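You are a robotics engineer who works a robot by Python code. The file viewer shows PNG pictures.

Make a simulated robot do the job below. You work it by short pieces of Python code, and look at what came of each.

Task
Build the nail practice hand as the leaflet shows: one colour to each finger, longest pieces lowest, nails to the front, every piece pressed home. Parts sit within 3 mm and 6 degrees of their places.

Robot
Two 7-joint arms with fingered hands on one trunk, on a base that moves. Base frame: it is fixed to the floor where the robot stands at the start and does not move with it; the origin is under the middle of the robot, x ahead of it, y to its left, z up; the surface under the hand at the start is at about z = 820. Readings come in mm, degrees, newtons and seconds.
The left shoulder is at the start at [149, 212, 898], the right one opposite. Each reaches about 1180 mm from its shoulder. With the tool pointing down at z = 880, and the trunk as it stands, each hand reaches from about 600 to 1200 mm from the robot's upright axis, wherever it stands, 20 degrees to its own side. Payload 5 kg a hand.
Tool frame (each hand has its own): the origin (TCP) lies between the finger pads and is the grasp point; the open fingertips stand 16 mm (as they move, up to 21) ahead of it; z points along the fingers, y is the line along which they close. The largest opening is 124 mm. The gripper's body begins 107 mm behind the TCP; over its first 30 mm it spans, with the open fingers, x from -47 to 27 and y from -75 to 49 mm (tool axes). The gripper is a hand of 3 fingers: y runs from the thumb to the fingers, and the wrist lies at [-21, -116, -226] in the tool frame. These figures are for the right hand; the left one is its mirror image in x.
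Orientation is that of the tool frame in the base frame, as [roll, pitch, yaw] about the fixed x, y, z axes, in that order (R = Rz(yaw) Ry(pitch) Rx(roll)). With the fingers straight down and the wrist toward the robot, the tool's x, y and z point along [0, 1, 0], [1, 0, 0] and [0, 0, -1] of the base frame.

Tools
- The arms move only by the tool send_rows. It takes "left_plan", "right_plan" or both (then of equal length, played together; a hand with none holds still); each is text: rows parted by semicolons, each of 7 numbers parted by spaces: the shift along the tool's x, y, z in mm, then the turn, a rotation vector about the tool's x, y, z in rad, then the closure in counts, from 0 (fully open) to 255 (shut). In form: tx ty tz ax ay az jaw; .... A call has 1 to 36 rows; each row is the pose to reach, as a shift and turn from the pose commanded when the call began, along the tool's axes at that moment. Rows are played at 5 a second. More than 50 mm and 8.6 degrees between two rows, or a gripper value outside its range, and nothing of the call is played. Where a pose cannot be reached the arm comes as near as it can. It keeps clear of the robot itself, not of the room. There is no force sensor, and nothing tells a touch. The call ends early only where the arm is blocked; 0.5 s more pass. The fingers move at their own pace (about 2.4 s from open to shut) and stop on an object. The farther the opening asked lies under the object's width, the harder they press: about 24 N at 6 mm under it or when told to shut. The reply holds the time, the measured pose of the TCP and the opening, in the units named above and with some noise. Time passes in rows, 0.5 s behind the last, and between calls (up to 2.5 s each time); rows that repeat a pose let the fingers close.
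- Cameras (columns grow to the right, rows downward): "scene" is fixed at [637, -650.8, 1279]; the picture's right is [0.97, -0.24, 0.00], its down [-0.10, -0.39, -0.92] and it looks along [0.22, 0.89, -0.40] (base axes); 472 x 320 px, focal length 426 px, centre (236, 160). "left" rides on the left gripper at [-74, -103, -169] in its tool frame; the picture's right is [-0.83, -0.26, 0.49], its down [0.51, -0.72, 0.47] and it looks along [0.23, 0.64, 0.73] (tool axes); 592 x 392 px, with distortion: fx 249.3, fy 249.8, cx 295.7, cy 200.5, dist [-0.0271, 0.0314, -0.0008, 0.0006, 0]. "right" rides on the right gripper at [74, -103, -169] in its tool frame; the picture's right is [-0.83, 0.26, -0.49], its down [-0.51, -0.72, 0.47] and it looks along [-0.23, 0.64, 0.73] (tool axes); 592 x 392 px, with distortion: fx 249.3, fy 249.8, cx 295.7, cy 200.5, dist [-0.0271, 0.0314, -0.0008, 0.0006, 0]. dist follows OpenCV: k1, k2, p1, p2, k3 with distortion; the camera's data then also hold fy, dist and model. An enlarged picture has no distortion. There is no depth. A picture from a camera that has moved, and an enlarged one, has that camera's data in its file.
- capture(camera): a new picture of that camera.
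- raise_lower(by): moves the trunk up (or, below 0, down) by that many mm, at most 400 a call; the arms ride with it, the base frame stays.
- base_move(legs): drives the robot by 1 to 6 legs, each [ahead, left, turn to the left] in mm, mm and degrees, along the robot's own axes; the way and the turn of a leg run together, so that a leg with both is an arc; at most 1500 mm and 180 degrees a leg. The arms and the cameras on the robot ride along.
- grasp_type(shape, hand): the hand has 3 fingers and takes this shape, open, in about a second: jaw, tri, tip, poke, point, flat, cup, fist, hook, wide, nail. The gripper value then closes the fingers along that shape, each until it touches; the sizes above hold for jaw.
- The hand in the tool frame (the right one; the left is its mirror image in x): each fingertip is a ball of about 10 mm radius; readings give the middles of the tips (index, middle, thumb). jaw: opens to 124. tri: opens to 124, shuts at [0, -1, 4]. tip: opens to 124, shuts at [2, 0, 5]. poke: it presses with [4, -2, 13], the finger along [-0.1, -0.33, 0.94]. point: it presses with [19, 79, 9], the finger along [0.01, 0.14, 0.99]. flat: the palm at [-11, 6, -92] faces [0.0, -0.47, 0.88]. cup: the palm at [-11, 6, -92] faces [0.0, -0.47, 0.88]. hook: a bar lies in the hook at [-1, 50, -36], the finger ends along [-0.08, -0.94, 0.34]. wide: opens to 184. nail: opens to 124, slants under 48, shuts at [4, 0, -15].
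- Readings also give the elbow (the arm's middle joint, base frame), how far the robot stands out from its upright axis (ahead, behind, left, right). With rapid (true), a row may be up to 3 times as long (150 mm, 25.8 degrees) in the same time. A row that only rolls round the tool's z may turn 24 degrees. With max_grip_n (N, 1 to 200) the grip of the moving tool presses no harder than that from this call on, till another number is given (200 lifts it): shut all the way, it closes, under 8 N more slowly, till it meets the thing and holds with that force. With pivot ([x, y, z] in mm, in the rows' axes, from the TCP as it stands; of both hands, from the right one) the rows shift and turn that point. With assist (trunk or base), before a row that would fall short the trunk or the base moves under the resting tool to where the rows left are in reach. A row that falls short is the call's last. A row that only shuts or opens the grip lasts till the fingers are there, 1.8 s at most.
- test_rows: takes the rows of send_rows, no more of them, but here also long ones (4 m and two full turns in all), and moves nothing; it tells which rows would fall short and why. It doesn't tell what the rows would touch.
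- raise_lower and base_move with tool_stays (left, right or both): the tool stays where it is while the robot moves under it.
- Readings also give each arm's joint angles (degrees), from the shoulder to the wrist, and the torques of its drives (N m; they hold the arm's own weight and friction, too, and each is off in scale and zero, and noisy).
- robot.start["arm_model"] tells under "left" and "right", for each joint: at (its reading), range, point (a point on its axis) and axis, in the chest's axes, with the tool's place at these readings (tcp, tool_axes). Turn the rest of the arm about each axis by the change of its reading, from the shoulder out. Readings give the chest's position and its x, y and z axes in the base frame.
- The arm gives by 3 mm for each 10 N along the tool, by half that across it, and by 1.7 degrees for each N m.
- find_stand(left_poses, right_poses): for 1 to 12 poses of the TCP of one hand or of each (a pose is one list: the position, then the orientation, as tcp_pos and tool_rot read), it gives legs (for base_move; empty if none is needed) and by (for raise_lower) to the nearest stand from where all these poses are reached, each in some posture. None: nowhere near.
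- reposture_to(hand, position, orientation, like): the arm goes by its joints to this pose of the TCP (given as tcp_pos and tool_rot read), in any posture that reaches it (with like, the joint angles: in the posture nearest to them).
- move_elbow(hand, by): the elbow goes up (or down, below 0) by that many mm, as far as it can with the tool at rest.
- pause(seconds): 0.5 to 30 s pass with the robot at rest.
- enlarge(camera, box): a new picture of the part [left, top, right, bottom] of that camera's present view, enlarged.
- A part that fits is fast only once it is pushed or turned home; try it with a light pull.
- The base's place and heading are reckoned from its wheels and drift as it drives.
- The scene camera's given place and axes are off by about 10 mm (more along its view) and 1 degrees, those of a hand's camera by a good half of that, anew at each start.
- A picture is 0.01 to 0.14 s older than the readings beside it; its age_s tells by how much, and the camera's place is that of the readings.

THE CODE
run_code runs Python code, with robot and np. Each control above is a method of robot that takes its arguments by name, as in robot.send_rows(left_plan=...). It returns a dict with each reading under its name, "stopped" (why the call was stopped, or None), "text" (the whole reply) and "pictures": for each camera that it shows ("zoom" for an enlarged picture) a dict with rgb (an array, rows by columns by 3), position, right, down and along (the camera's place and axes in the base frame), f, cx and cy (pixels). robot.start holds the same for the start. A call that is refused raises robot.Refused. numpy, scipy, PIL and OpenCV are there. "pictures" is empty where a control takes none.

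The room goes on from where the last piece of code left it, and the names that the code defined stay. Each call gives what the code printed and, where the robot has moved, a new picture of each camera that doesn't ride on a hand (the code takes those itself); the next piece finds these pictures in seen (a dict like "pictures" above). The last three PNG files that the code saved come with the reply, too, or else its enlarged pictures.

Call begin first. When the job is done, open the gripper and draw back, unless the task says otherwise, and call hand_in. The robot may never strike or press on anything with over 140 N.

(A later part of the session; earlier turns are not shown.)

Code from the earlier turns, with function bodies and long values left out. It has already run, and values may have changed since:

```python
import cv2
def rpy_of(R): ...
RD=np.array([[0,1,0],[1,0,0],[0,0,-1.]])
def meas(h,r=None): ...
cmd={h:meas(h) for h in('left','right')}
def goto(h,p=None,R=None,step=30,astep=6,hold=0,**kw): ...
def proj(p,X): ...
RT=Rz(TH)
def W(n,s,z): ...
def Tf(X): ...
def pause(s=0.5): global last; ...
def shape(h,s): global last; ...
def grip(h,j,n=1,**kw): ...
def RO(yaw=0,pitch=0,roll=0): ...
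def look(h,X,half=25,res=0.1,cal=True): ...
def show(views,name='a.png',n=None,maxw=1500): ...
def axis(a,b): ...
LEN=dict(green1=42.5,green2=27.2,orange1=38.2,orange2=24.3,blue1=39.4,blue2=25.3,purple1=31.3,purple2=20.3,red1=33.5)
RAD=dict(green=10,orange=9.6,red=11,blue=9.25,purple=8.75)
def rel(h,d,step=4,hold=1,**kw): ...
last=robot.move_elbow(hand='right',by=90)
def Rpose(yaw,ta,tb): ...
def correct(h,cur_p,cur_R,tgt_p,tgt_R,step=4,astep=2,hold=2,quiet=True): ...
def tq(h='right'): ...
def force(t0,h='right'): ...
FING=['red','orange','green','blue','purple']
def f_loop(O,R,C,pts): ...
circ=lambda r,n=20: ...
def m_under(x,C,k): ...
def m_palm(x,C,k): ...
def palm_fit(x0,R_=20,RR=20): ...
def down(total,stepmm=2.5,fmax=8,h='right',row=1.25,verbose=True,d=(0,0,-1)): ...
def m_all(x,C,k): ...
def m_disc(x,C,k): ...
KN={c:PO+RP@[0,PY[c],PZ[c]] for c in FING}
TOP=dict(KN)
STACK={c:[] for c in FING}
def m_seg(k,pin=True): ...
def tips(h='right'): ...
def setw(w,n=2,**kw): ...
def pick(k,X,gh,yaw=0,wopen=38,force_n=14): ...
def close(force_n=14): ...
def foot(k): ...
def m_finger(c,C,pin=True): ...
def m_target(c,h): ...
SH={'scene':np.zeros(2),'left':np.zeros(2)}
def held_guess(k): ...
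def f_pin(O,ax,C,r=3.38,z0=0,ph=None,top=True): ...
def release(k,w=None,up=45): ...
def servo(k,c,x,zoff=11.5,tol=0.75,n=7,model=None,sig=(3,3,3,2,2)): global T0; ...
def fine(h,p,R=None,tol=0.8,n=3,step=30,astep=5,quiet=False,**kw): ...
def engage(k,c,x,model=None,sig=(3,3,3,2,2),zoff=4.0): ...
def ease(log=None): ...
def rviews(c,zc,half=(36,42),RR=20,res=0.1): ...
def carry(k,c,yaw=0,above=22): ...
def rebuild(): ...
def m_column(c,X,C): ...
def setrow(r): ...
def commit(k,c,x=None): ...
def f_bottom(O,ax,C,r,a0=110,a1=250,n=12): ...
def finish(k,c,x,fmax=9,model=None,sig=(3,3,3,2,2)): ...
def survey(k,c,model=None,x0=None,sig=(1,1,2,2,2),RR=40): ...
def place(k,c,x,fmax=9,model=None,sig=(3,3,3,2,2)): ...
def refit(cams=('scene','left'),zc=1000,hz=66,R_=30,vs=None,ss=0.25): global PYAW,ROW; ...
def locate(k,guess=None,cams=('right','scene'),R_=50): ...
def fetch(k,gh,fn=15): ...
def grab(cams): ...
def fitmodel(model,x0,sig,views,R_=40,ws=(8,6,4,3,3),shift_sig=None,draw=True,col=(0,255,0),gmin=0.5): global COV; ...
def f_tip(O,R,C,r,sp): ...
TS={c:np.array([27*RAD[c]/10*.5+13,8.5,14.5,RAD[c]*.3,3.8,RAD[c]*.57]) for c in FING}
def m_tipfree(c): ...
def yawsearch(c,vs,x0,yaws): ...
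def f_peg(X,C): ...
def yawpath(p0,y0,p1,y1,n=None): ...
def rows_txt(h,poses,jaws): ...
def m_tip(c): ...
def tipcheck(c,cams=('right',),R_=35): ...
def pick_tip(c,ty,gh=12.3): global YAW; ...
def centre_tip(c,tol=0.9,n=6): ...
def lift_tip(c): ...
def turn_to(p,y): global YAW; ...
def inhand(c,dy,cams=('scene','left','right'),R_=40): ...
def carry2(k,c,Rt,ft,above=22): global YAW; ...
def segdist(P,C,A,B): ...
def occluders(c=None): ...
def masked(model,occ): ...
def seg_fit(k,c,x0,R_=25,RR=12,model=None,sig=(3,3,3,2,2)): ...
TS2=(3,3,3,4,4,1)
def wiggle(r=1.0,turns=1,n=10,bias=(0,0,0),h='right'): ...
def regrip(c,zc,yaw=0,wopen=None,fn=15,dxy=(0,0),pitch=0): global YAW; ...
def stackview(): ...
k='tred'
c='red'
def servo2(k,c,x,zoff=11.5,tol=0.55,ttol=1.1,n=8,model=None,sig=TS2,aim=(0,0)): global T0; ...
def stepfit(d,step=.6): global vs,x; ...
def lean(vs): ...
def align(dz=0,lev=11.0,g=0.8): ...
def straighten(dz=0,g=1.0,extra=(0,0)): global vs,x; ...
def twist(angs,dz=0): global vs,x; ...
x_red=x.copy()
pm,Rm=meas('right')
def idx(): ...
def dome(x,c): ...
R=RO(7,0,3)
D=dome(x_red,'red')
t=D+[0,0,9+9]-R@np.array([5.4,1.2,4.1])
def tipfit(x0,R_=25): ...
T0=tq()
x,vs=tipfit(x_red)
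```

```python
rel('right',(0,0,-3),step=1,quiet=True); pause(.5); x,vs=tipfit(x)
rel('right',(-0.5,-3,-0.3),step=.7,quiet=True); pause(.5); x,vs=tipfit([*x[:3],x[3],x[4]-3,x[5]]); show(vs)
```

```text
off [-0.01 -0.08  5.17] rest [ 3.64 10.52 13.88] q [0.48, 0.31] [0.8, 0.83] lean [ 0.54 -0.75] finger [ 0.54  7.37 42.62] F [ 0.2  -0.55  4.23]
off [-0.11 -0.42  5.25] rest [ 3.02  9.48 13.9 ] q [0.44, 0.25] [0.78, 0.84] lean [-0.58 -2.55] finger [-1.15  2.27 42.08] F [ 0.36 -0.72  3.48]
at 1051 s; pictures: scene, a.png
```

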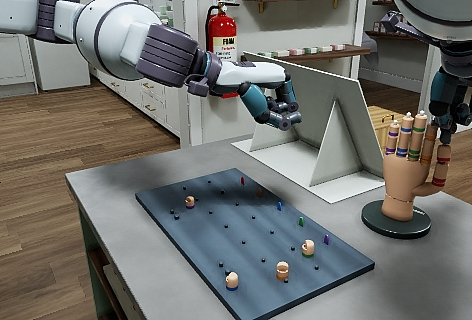

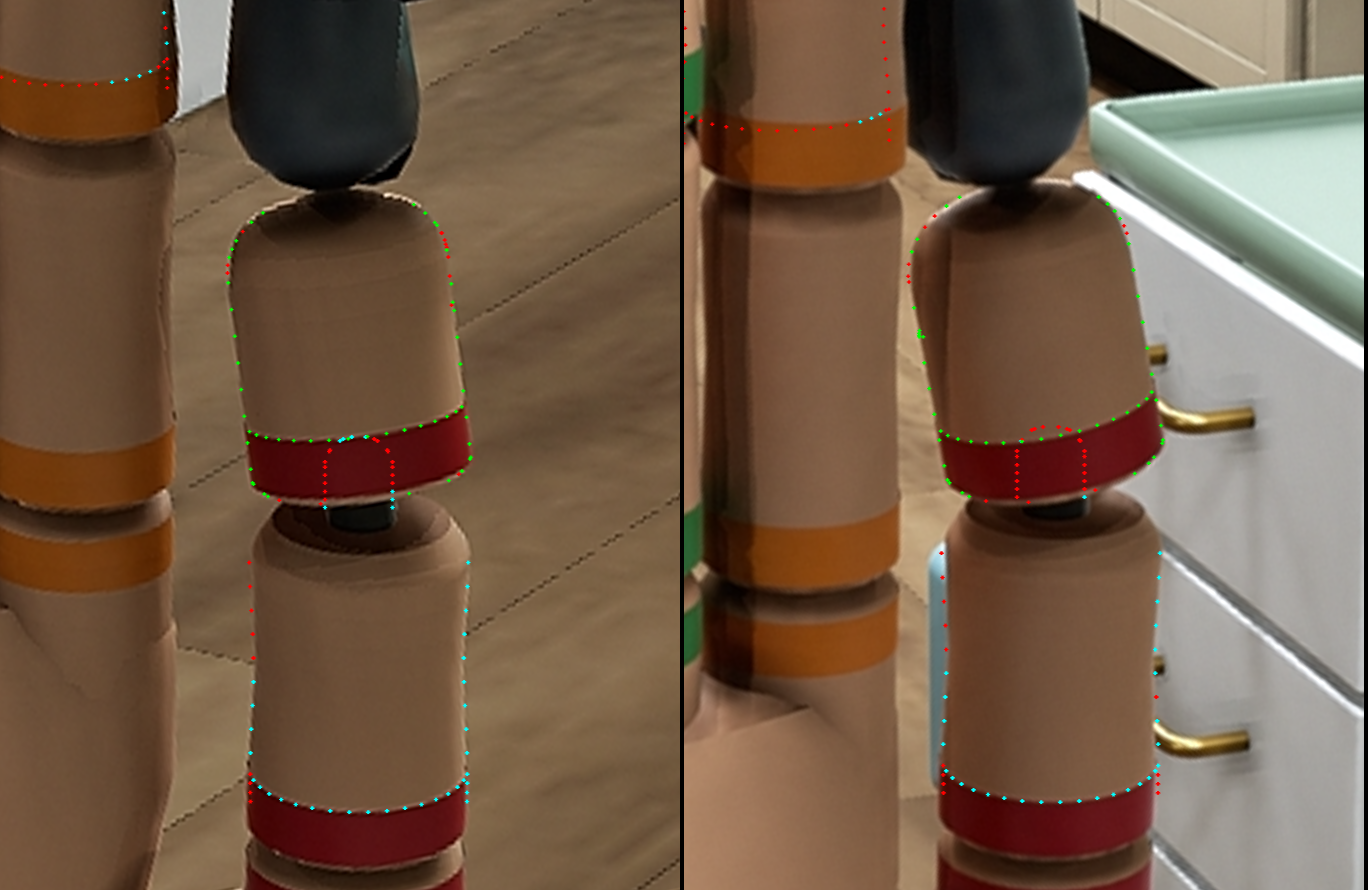

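```python
rel('right',(0.5,1.5,3),step=1,quiet=True); rel('right',(0,0,8),step=3,quiet=True); pause(.5); x,vs=tipfit(x); x_red=x.copy()
goto('right',W(1080,-410,1110),RO(7),step=12,quiet=True)
shape('right','tip'); setw(38,3)
R=RO(9,0,-4); ctr=W(*x[:3])+axis(x[3],x[4])*10.0; t=ctr+W(0.8,1.7,0)-R@[1.1,-1.2,4.2]
up=-R[:,2]
fine('right',t+up*60,R,step=12,n=2,tol=1.3,quiet=True); goto('right',cmd['right'][0]-up*54,R,step=6,hold=1,quiet=True)
fine('right',t,R,step=3,n=3,tol=0.8); YAW=9
x,vs,q,qs=seg_fit(k,c,x,model=m_tip(c),sig=TS2); vs.append(look('right',ctr+[0,0,6],(30,36),0.1)); show(vs)
```

```text
off [0.13 0.16 5.24] rest [ 2.5   8.96 13.92] q [0.52, 0.37] [0.8, 0.86] lean [0.43 0.24] finger [-2.75  3.42 50.62] F [-0.44 -0.85  0.52]
right at [1099.62 -389.62  991.7 ] miss [-0.07 -0.31 -0.3 ] rot [-0.1  -0.02  0.  ] w 38.2 n 0
off [0.05 0.09 5.29] rest [ 2.21  9.37 13.99] q [0.41, 0.38] [0.71, 0.84] sh [0.06 0.89] [-1.2  1.5] tcp [1099.62 -389.62  991.7 ]
at 1067 s; pictures: scene, a.png
```

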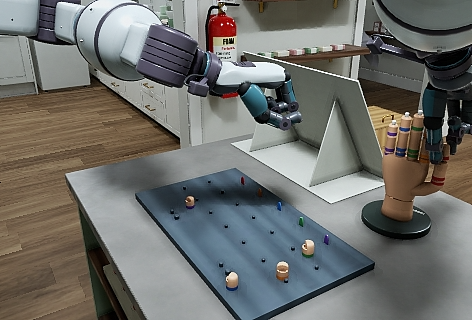

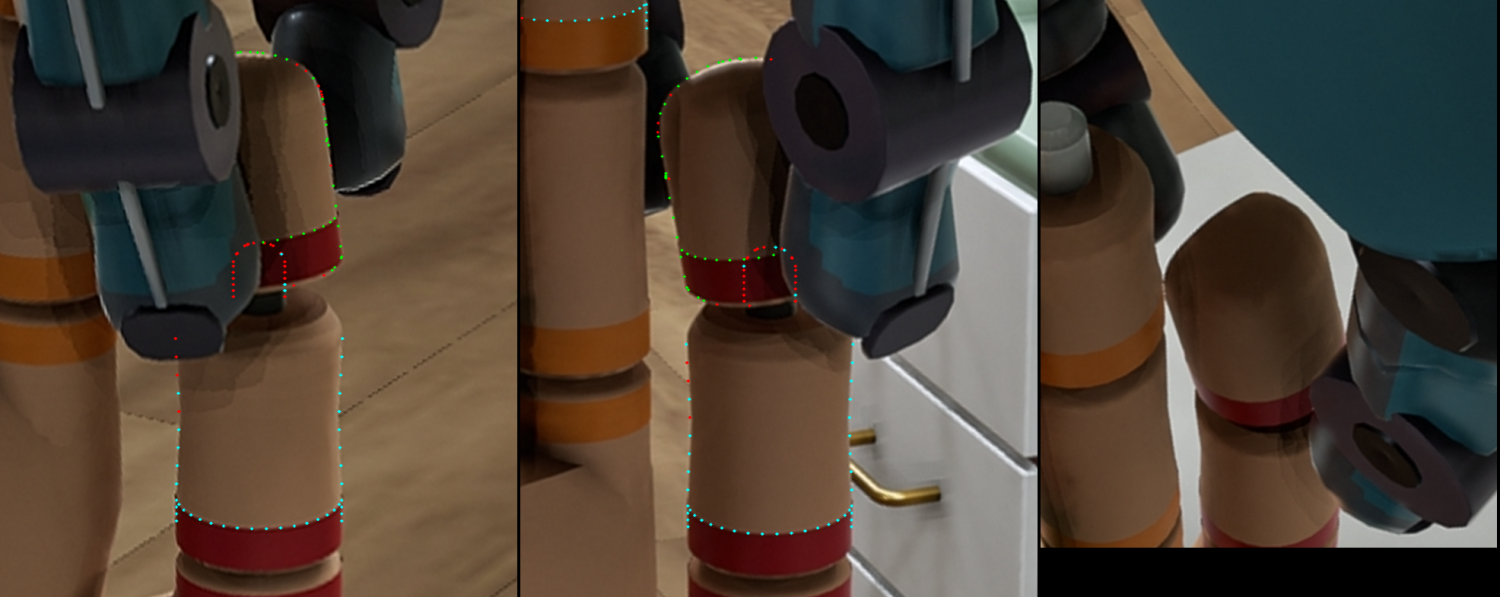

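```python
SH0={h:SH[h].copy() for h in('scene','left')}; T0=tq(); close(9); pause(.5)
x,vs,q,qs=seg_fit(k,c,x,model=m_tip(c),sig=TS2); print(lean(vs))
f=straighten(0,g=0.6); f=straighten(0,g=1.0); show(vs)
```

```text
closed 18.0 [[2.6, 14.8, 5.1], [-13.0, -3.5, -67.3], [0.1, -21.7, 3.5]]
off [-0.03  0.09  5.28] rest [ 1.67  8.31 14.02] q [0.53, 0.34] [0.78, 0.84] sh [0.44 0.67] [-1.34  1.22] tcp [1099.62 -389.62  991.7 ]
[ 0.6  -0.08]
off [-0.06 -0.06  5.4 ] rest [ 0.21  4.79 13.99] q [0.43, 0.32] [0.7, 0.76] sh [0.8  0.97] [-0.86  1.36] tcp [1099.27 -392.86  992.  ]
F [ 0.3  -0.47  0.68] w 18.0 lean [ 0.51 -0.55]
off [-0.02 -0.06  5.57] rest [-1.35  1.58 14.01] q [0.39, 0.34] [0.88, 0.79] sh [0.46 1.2 ] [-0.33  1.58] tcp [1097.24 -392.67  991.1 ]
F [ 3.53 -0.25 -0.9 ] w 18.0 lean [-0.47 -0.76]
at 1074 s; pictures: scene, a.png
```

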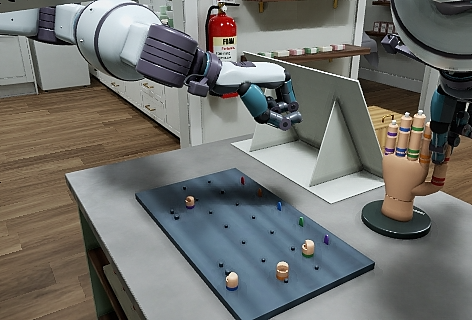

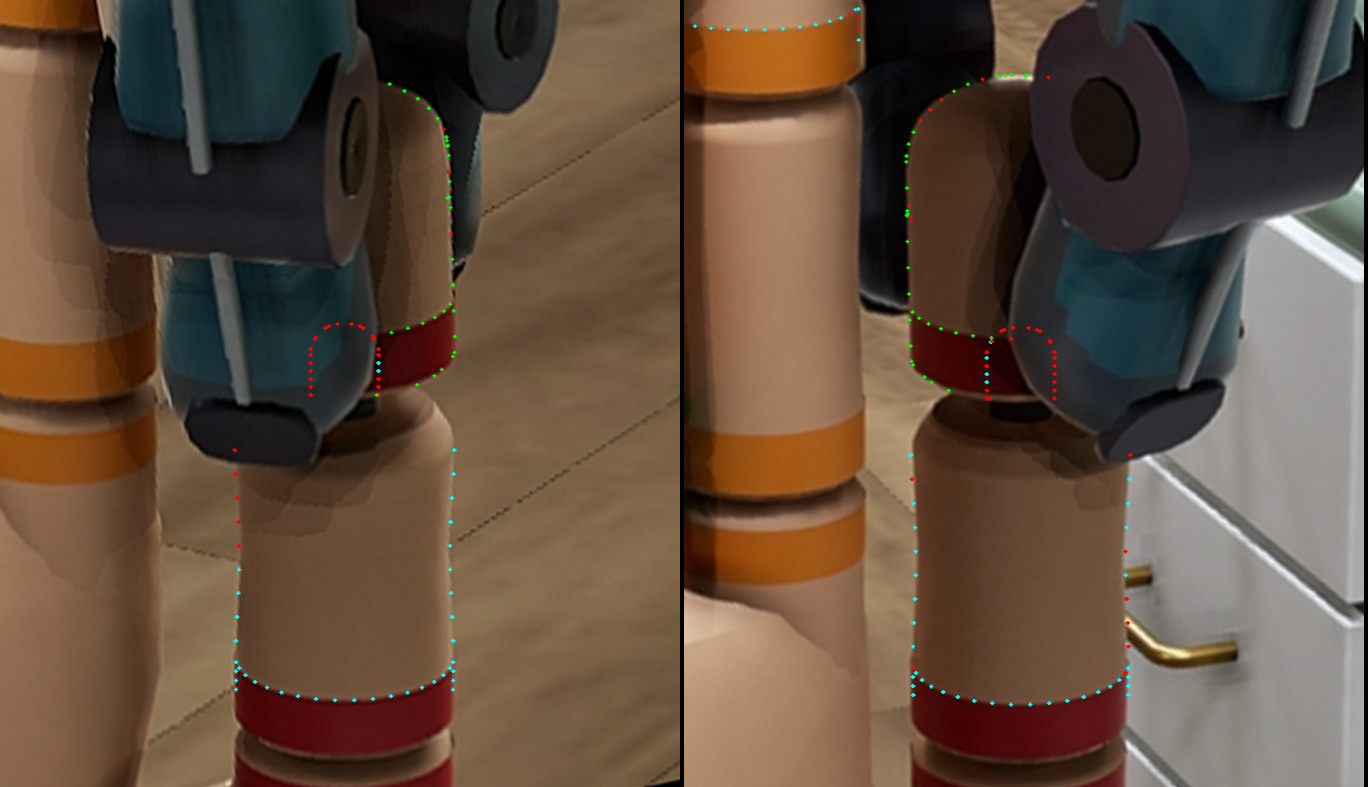

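```python
f=straighten(-1.2,g=1.0,extra=(0,-0.7))
for i in range(3):
    f=twist([2,4,2,0,-2,-4,-2,0],-1.8)
    if f[2]>7 or last['right_grip_width']<16 or np.hypot(x[3],x[4])>3.5 or x[2]-TOP[c][2]<1.4: break
show(vs)
```

```text
off [0.01 0.03 5.5 ] rest [-0.33  1.88 13.9 ] q [0.43, 0.31] [0.73, 0.85] sh [0.47 0.74] [-1.23  1.26] tcp [1099.95 -391.29  991.7 ]
F [ 5.51  0.15 -0.38] w 18.0 lean [ 0.52 -0.17]
off [ 0.02 -0.45  5.38] rest [ 0.39  0.81 13.9 ] q [0.39, 0.3] [0.84, 0.79] sh [1.86 1.48] [-0.06  1.37] tcp [1099.75 -393.    990.7 ]
F [ 4.66 -0.46  1.02] w 19.3 lean [ 0.91 -1.56]
off [-0.03 -0.4   5.07] rest [ 1.92  6.11 13.81] q [0.41, 0.26] [0.68, 0.76] sh [2.02 1.94] [0.68 1.78] tcp [1098.38 -391.65  988.8 ]
F [ 3.98 -0.85  3.26] w 16.3 lean [ 0.3  -2.12]
at 1081 s; pictures: scene, a.png
```

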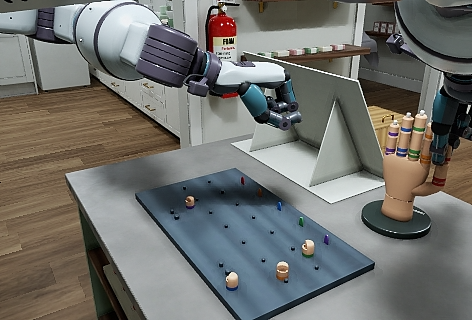

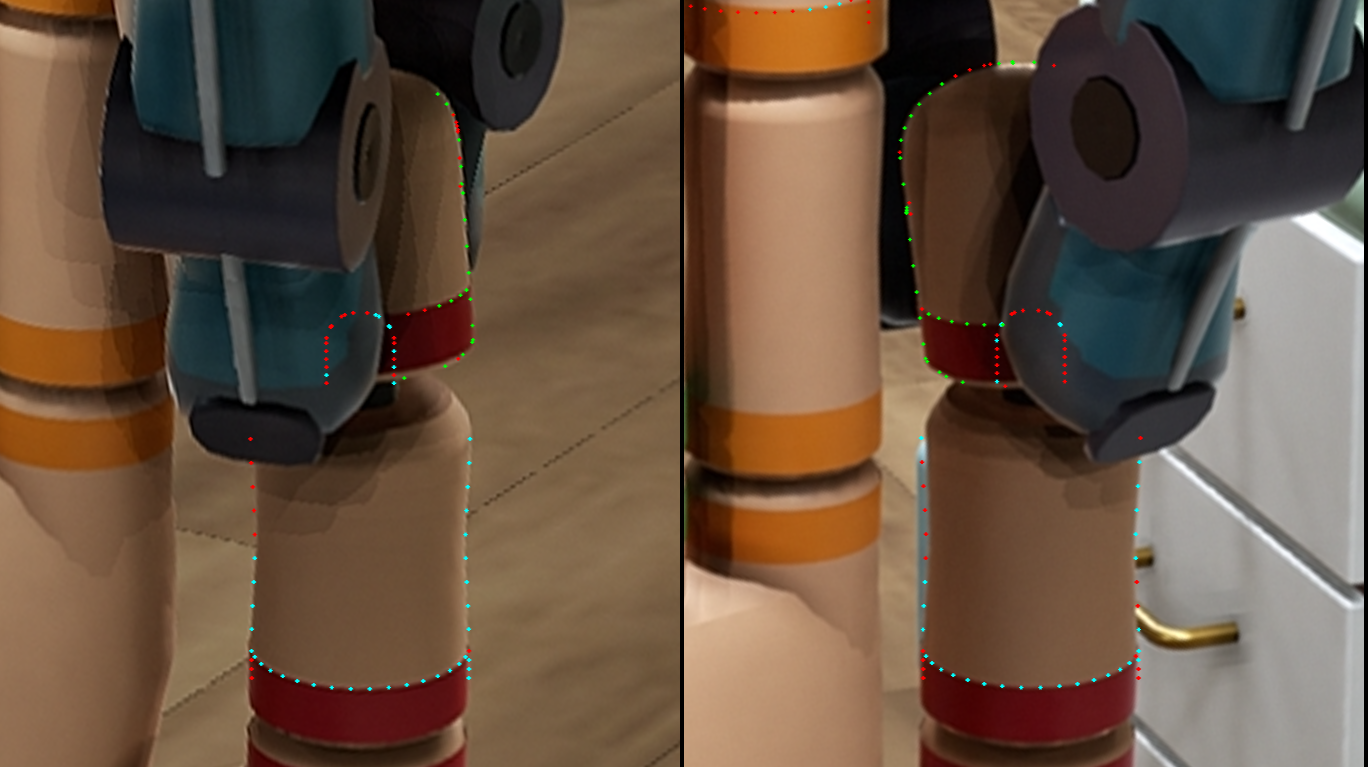

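```python
rel('right',(0,0,2.2),step=1,quiet=True); pause(.5)
x,vs,q,qs=seg_fit(k,c,x,model=m_tip(c),sig=TS2); print(lean(vs),force(T0))
for i in range(3):
    if np.hypot(x[3],x[4])<1.3: break
    f=straighten(0,g=1.0)
print(rpy_of(RT.T@meas('right')[1]@RD))
setw(36,2); pause(.5)
x,vs,q,qs=seg_fit(k,c,x,model=m_tip(c),sig=TS2); print(lean(vs)); show(vs)
```

```text
off [ 0.1  -0.49  5.05] rest [ 1.91  6.38 13.99] q [0.37, 0.27] [0.75, 0.57] sh [2.47 1.6 ] [0.25 1.31] tcp [1099.41 -391.02  989.1 ]
[ 1.3  -2.03] [4.87 0.45 0.35]
off [-0.18 -0.19  5.38] rest [-3.16  1.05 14.01] q [0.46, 0.32] [0.74, 0.81] sh [0.7  1.08] [-0.83  1.42] tcp [1097.72 -391.77  990.2 ]
F [ 6.36  0.28 -1.42] w 19.3 lean [ 0.36 -0.54]
off [-0.    0.02  5.48] rest [-1.21  0.71 13.88] q [0.45, 0.36] [0.81, 0.82] sh [0.29 0.89] [-1.01  1.38] tcp [1097.59 -391.52  990.4 ]
F [10.23  0.94 -2.53] w 17.8 lean [ 0.06 -0.23]
off [0.14 0.09 5.49] rest [-0.74  1.39 13.94] q [0.43, 0.36] [0.9, 0.86] sh [0.24 0.85] [-1.04  1.41] tcp [1098.88 -392.43  990.  ]
F [ 9.28 -0.26 -1.68] w 17.8 lean [ 0.04 -0.19]
[15.5  -0.58  8.34]
off [-0.01  0.04  5.54] rest [ 0.13  1.71 13.95] q [0.41, 0.39] [0.8, 0.85] sh [0.26 0.86] [-0.97  1.39] tcp [1097.76 -390.94  988.9 ]
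[-0.01 -0.24]
at 1089 s; pictures: scene, a.png
```

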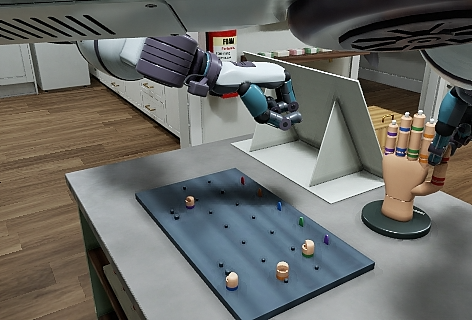

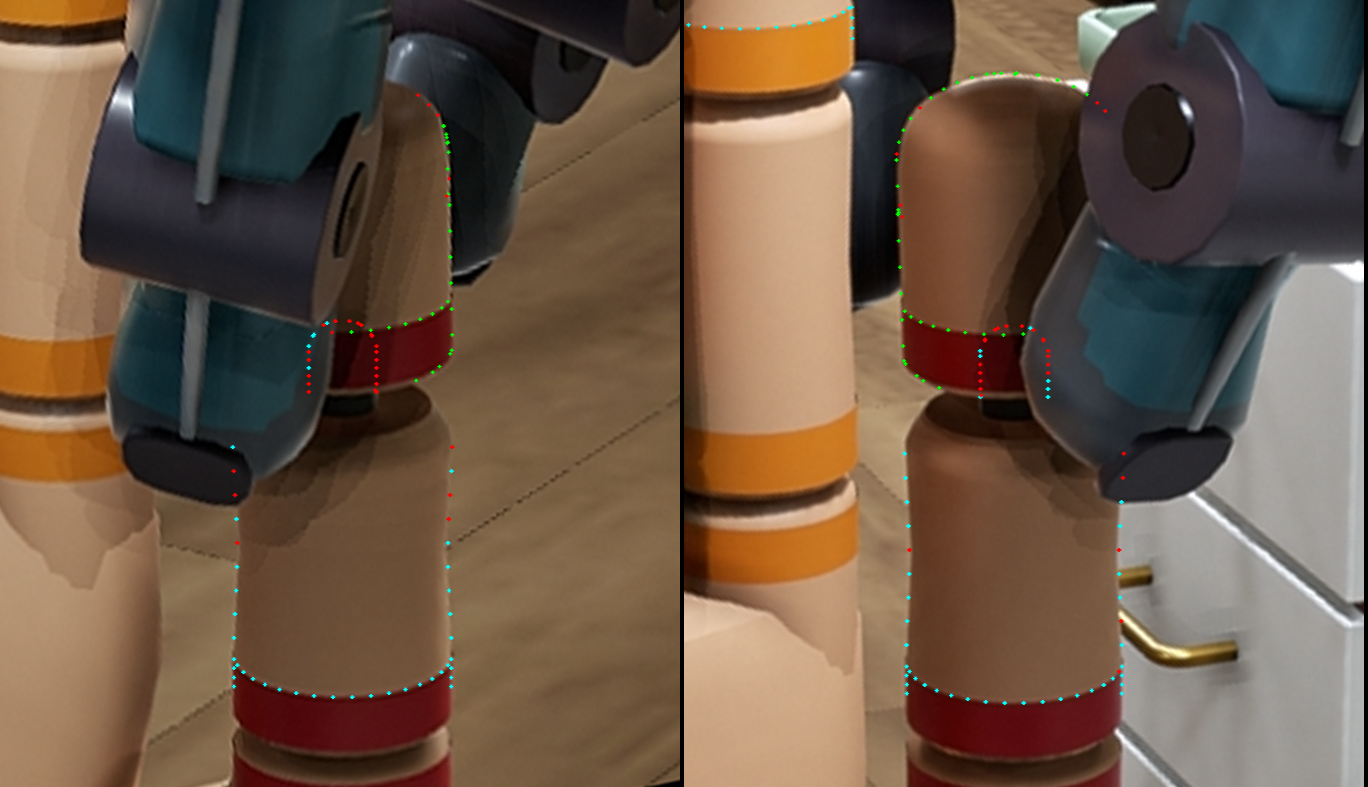

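```python
R=RO(11,0,1); ctr=W(*x[:3])+axis(x[3],x[4])*4.8; t=ctr+W(0,0.9,0)-R@[1.1,-1.6,4.2]
fine('right',t,R,step=2,astep=2,n=4,tol=0.7); YAW=11
x,vs,q,qs=seg_fit(k,c,x,model=m_tip(c),sig=TS2)
SH0={h:SH[h].copy() for h in('scene','left')}; T0=tq(); close(12); pause(.5)
x,vs,q,qs=seg_fit(k,c,x,model=m_tip(c),sig=TS2); print(lean(vs),force(T0)); show(vs)
```

```text
right at [1098.56 -392.44  987.7 ] miss [-0.25 -0.55  0.56] rot [ 0.23 -0.16  0.1 ] w 35.9 n 0
off [-0.12  0.02  5.56] rest [ 0.1   1.81 13.98] q [0.44, 0.35] [0.97, 0.85] sh [0.26 0.86] [-0.98  1.5 ] tcp [1098.56 -392.44  987.7 ]
closed 17.6 [[3.3, 15.1, 5.1], [-11.1, -4.3, -68.2], [-0.6, -21.7, 3.0]]
off [0.71 0.07 5.59] rest [-2.57  1.77 13.91] q [0.41, 0.34] [0.68, 0.77] sh [0.25 0.52] [-1.4   1.13] tcp [1098.78 -392.4   987.2 ]
[0.45 0.28] [-2.23 -0.38 -0.81]
at 1095 s; pictures: scene, a.png
```

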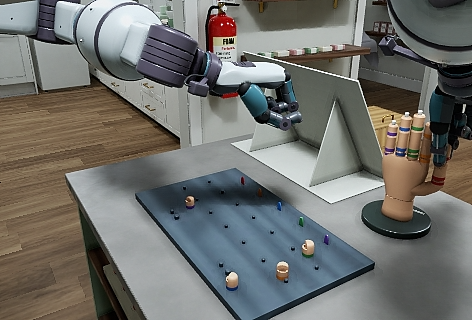

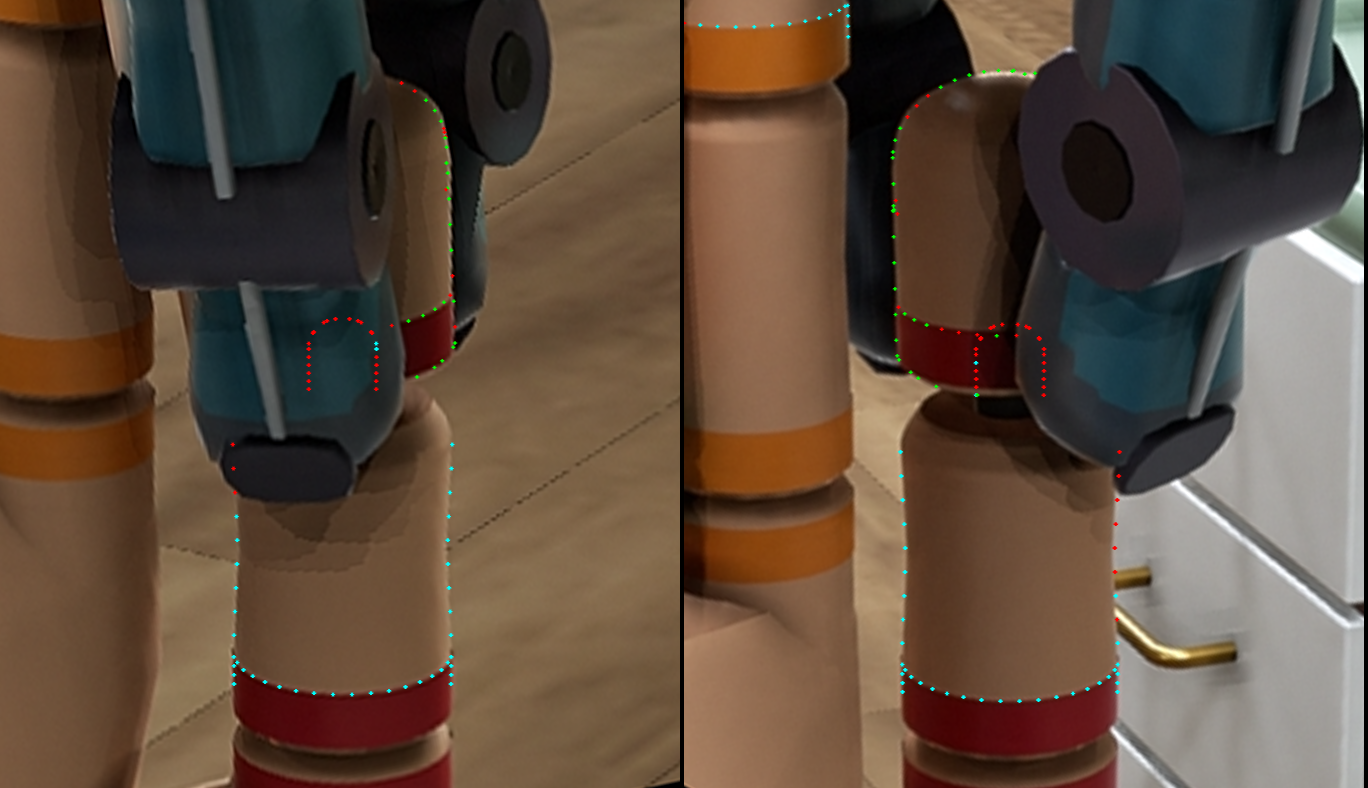

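```python
for i in range(6):
    f=stepfit((0,-0.25 if i<4 else 0,-1.6),step=.8); print('   lean',lean(vs))
    if f[2]>10 or last['right_grip_width']<14.5 or np.hypot(x[3],x[4])>5.5 or x[2]-TOP[c][2]<1.35: break
show(vs)
```

```text
F [-0.17 -0.85  0.38] w 17.6
off [0.53 0.14 5.53] rest [-1.15  1.32 13.95] q [0.41, 0.28] [0.62, 0.79] sh [0.46 0.24] [-1.81  0.93] tcp [1100.53 -392.5   986.3 ]
   lean [1.14 0.46]
F [-0.04  0.2   1.91] w 17.6
off [-0.05  0.07  5.58] rest [-0.63  0.76 13.89] q [0.41, 0.28] [0.8, 0.81] sh [0.79 0.69] [-1.37  1.12] tcp [1099.15 -392.92  985.2 ]
   lean [1.05 0.02]
F [ 0.65 -0.17  3.5 ] w 17.5
off [0.08 0.19 5.51] rest [-0.31  0.78 13.8 ] q [0.42, 0.3] [0.84, 0.81] sh [0.83 0.7 ] [-1.25  1.19] tcp [1099.09 -393.12  984.8 ]
   lean [ 0.98 -0.07]
F [ 0.96 -0.76  5.23] w 17.5
off [ 0.14 -0.29  5.51] rest [-1.23  0.89 13.66] q [0.4, 0.3] [0.61, 0.78] sh [1.48 1.26] [ 1.29 -0.03] tcp [1099.27 -394.95  984.  ]
   lean [-0.99 -2.05]
F [ 1.82 -1.05  6.01] w 17.0
off [-0.1  -0.15  5.25] rest [-1.38  4.01 13.58] q [0.39, 0.29] [0.81, 0.86] sh [1.71 1.18] [ 1.21 -0.08] tcp [1100.36 -394.12  984.4 ]
   lean [-0.64 -2.1 ]
F [ 0.35 -1.58  7.84] w 17.1
off [-0.15 -0.3   4.87] rest [-1.32  5.11 13.58] q [0.38, 0.27] [0.74, 0.72] sh [2.47 1.6 ] [ 1.85 -0.02] tcp [1099.86 -395.43  983.3 ]
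   lean [-0.42 -2.86]
at 1103 s; pictures: scene, a.png
```

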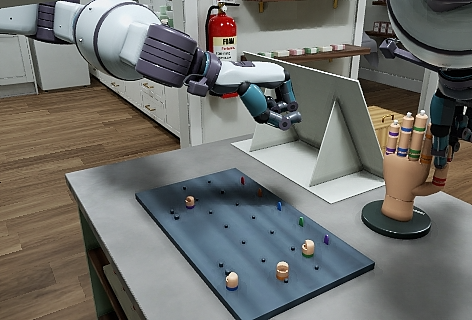

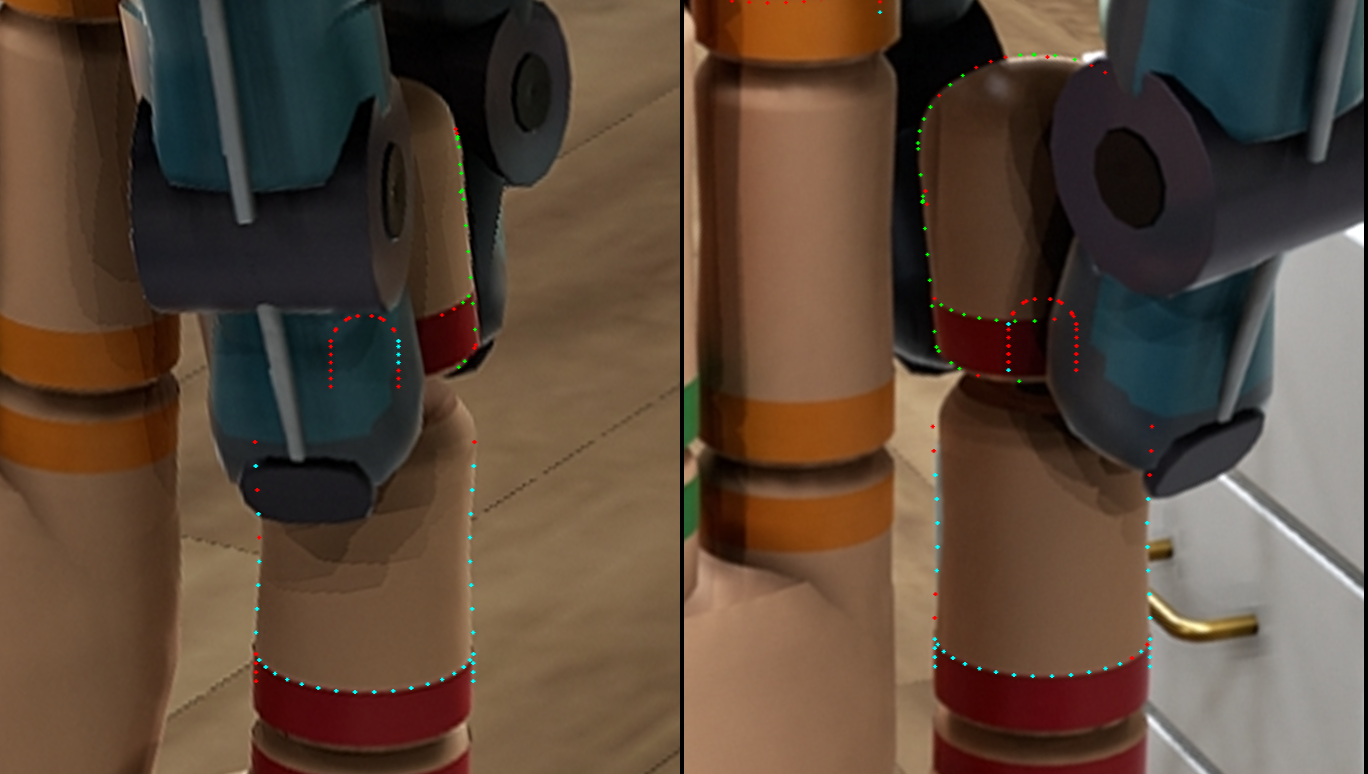

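```python
for i in range(3):
    cur=W(*x[:3]); z0=meas('right')[0][2]
    g=min(0.5,2.0/max(np.hypot(x[3],x[4]),.1))
    correct('right',cur,Rpose(0,g*x[3],g*x[4]),cur+W(0,0,-1.5),Rpose(0,0,0),step=.8,astep=1); pause(.5); f=force(T0)
    x,vs,q,qs=seg_fit(k,c,[*x[:2],x[2]-1,*x[3:]],model=m_tip(c),sig=TS2); print('   F',f,'w',last['right_grip_width'],'lean',lean(vs))
    if f[2]>10.5 or last['right_grip_width']<14.5 or np.hypot(x[3],x[4])>8 or x[2]-TOP[c][2]<1.35: break
show(vs)
```

```text
off [ 0.31 -0.54  4.54] rest [-0.67  4.8  13.44] q [0.38, 0.23] [0.63, 0.76] sh [2.59 1.58] [ 1.83 -0.19] tcp [1099.   -395.18  981.2 ]
   F [ 0.18 -1.58  8.13] w 17.5 lean [-0.25 -2.9 ]
off [ 0.44 -0.68  4.29] rest [-1.44  3.82 13.34] q [0.32, 0.26] [0.58, 0.76] sh [2.96 1.71] [ 2.08 -0.08] tcp [1100.58 -395.13  980.  ]
   F [ 3.35 -0.92  6.38] w 17.5 lean [-0.1  -3.23]
off [ 0.82 -0.11  4.24] rest [-10.46  -1.16  13.21] q [0.34, 0.26] [0.9, 0.86] sh [1.92 0.71] [ 0.83 -0.6 ] tcp [1100.92 -392.93  976.1 ]
   F [ 3.18 -0.59  4.38] w 17.1 lean [ 0.03 -1.94]
at 1108 s; pictures: scene, a.png
```

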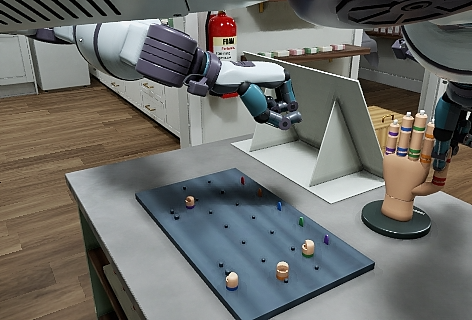

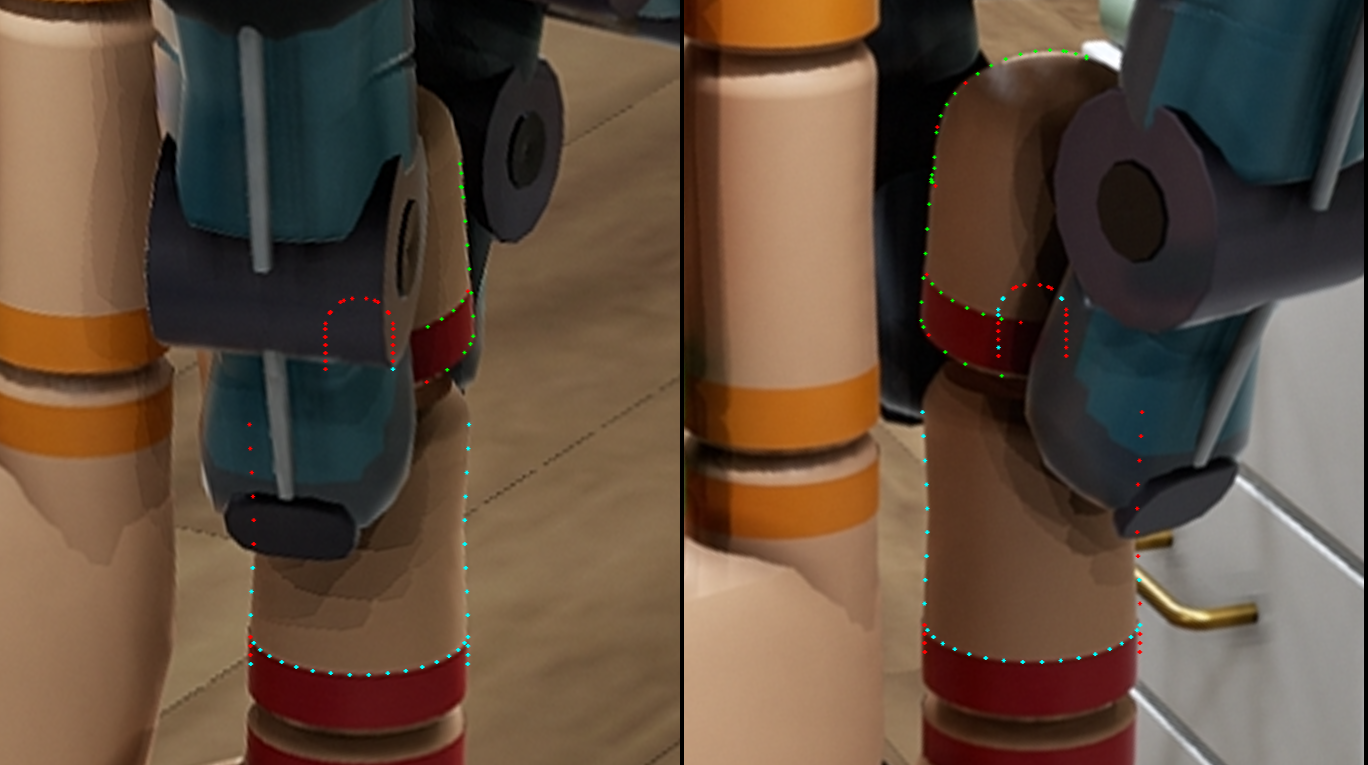

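```python
rel('right',(0,0,1.5),step=1,quiet=True); setw(38,2); pause(.5)
pm,Rm=meas('right'); goto('right',cmd['right'][0]+[0,0,55],None,step=6,quiet=True); goto('right',W(1080,-415,1110),RO(14),step=12,astep=3,quiet=True); pause(.5)
x,vs,q,qs=seg_fit(k,c,x,model=m_tip(c),sig=TS2); x_red=x.copy(); print(SH); show(vs)
shape('right','tri')
TRI=[]
for j in (150,175,190,205,220,235):
    grip('right',j,4,max_grip_n=20); pause(.5); TRI.append((j,last['right_grip_width'],np.array(last['right_fingertips']))); print(j,last['right_grip_width'],last['right_fingertips'])
```

```text
off [-0.1  -0.07  4.47] rest [-8.26 -0.99 13.35] q [0.38, 0.28] [0.85, 0.81] sh [0.07 0.44] [-0.19 -0.19] tcp [1080.78 -415.18 1110.6 ]
{'scene': array([0.07, 0.44]), 'left': array([-0.19, -0.19])}
150 50.4 [[11.7, 34.6, 4.6], [-11.9, 34.7, 5.2], [1.3, -36.2, 3.4]]
175 38.5 [[12.0, 29.2, 5.2], [-12.1, 28.5, 3.8], [0.5, -30.9, 4.7]]
190 30.0 [[12.4, 25.2, 4.8], [-12.3, 25.0, 5.1], [-0.4, -26.9, 4.1]]
205 24.7 [[11.7, 20.7, 3.9], [-12.5, 20.9, 5.0], [-0.2, -23.0, 2.7]]
220 16.9 [[11.8, 18.0, 5.5], [-12.2, 18.0, 4.8], [-0.3, -20.4, 4.3]]
235 11.8 [[11.7, 15.5, 3.1], [-12.9, 15.6, 5.0], [0.2, -14.3, 2.7]]
at 1130 s; pictures: scene, a.png
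```

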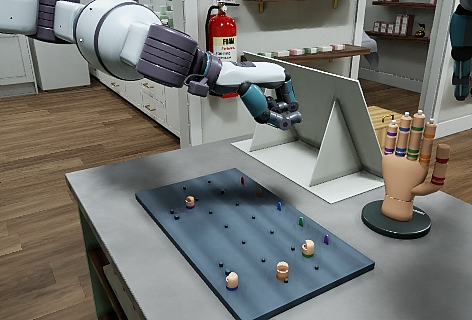

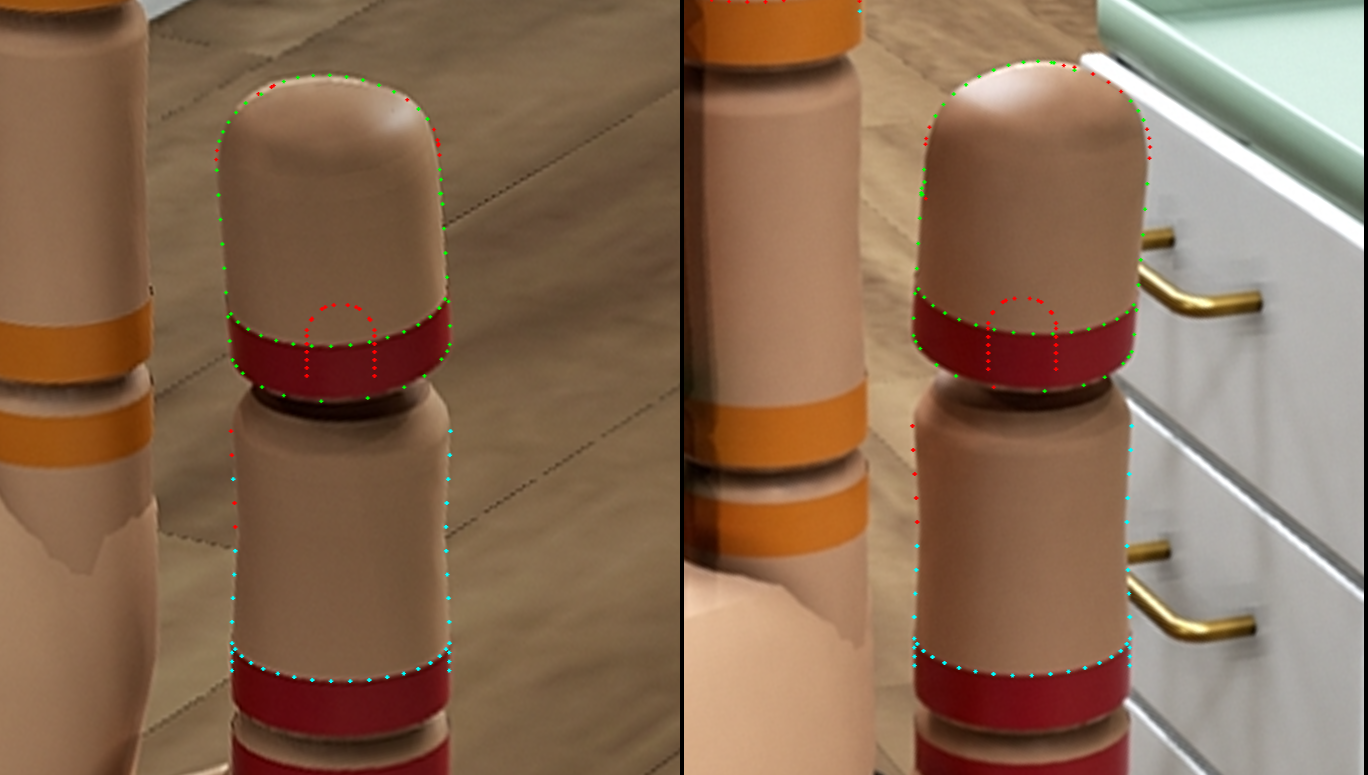

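```python
def tips():
    f=np.array(last['right_fingertips'],float)
    return ((f[0]+f[1])/2 if f[1][2]>-20 else f[0]),f[2]
def occluders(c=None):
    pm,Rm=meas('right'); f_=np.array(last['right_fingertips'],float); L=[]
    for t,s in zip(f_,(1,1,-1)):
        if t[2]<-25: continue
        f=lambda v:pm+Rm@(t+np.array(v,float)*[1,s,1])
        L+=[(f([0,0.5,0]),f([0,8,-18]),11.0),(f([0,12,-26]),f([0,22,-65]),15.5)]
    if c:
        for d in FING:
            if d!=c: L.append((KN[d]-[0,0,10],TOP[d]+[0,0,(17 if STACK[d] and STACK[d][-1][0][0]=='t' else -7)],RAD[d]+.7))
    return L
grip('right',186,3)
R=RO(14,-5,0); ctr=W(*x[:3])+axis(x[3],x[4])*9.8; t=ctr+W(0,0.5,0)-R@[0,0.8,4.3]; up=-R[:,2]
fine('right',t+up*62,R,step=12,n=2,tol=1.3,quiet=True); goto('right',cmd['right'][0]-up*56,R,step=6,hold=1,quiet=True)
fine('right',t,R,step=3,n=3,tol=0.8); YAW=14
x,vs,q,qs=seg_fit(k,c,x,model=m_tip(c),sig=TS2); vs.append(look('right',ctr+[0,0,6],(30,36),0.1)); show(vs)
```

```text
right at [1094.52 -391.64  991.9 ] miss [0.14 0.5  0.89] rot [ 0.05 -0.19 -0.1 ] w 34.6 n 2
off [-0.04 -0.01  4.49] rest [-8.7  -0.8  13.26] q [0.35, 0.31] [0.78, 0.86] sh [0.1  0.44] [-0.83  0.05] tcp [1094.52 -391.64  991.9 ]
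at 1139 s; pictures: scene, a.png
```

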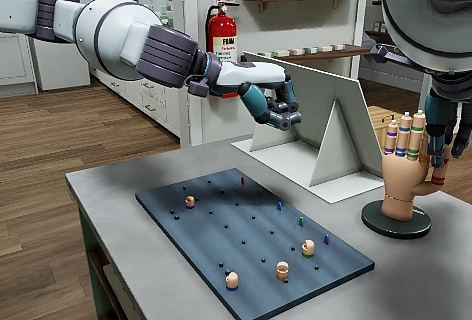

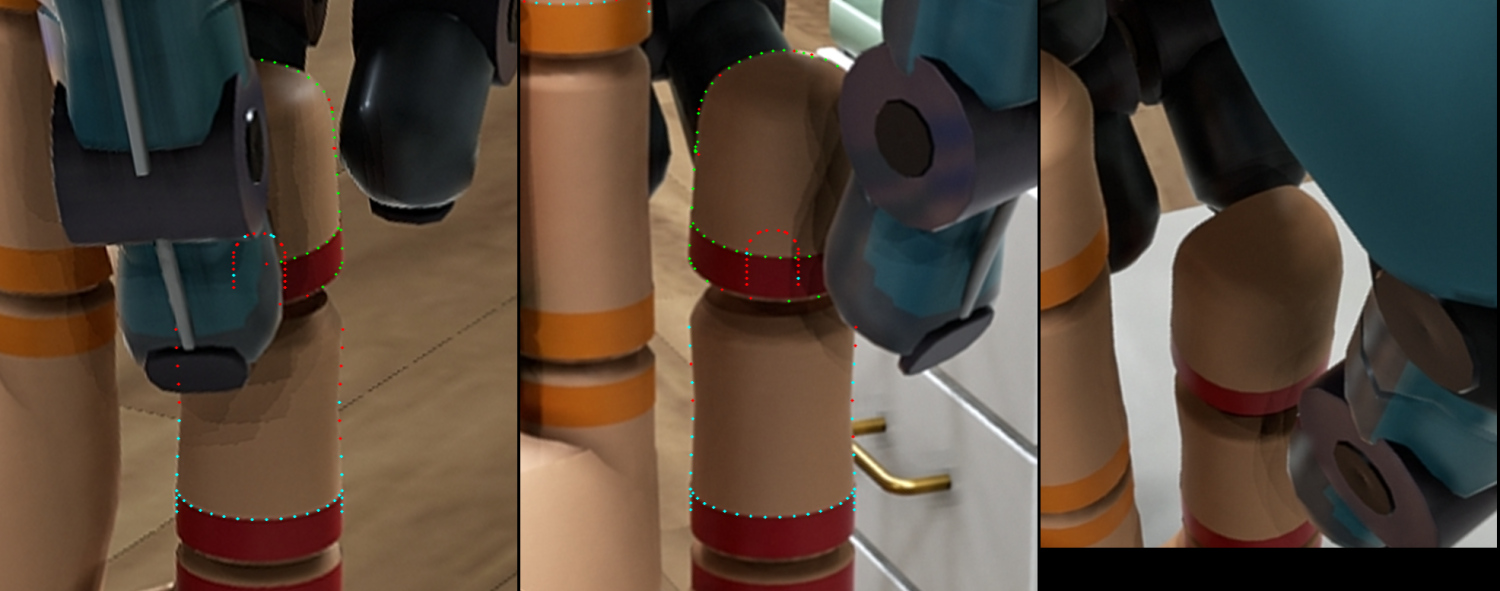

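```python
SH0={h:SH[h].copy() for h in('scene','left')}; T0=tq(); close(8); close(20); pause(.5)
x,vs,q,qs=seg_fit(k,c,x,model=m_tip(c),sig=TS2); print(lean(vs),force(T0))
vs1=vs
if np.linalg.norm(lean(vs))<4 and min(q)>0.5: f=straighten(0,g=0.8)
show(vs1+vs,n=2)
```

```text
closed 17.7 [[12.3, 15.3, 4.4], [-13.2, 14.8, 3.6], [-0.5, -19.9, 3.0]]
closed 15.5 [[12.0, 14.7, 4.2], [-12.4, 12.8, 3.8], [0.0, -18.0, 2.9]]
off [0.17 0.06 4.69] rest [-5.88 -0.11 13.33] q [0.38, 0.29] [0.77, 0.73] sh [0.2  0.43] [-0.68 -0.05] tcp [1094.72 -392.01  991.8 ]
[-0.05 -0.14] [ 1.42 -0.75 -0.56]
off [0.2  0.28 4.9 ] rest [-2.08 -0.11 13.4 ] q [0.37, 0.31] [0.74, 0.65] sh [-0.74 -0.3 ] [-1.38 -0.52] tcp [1095.93 -390.08  992.5 ]
F [ 0.96 -0.84 -0.84] w 12.8 lean [-0.41  0.73]
at 1144 s; pictures: scene, a.png
```

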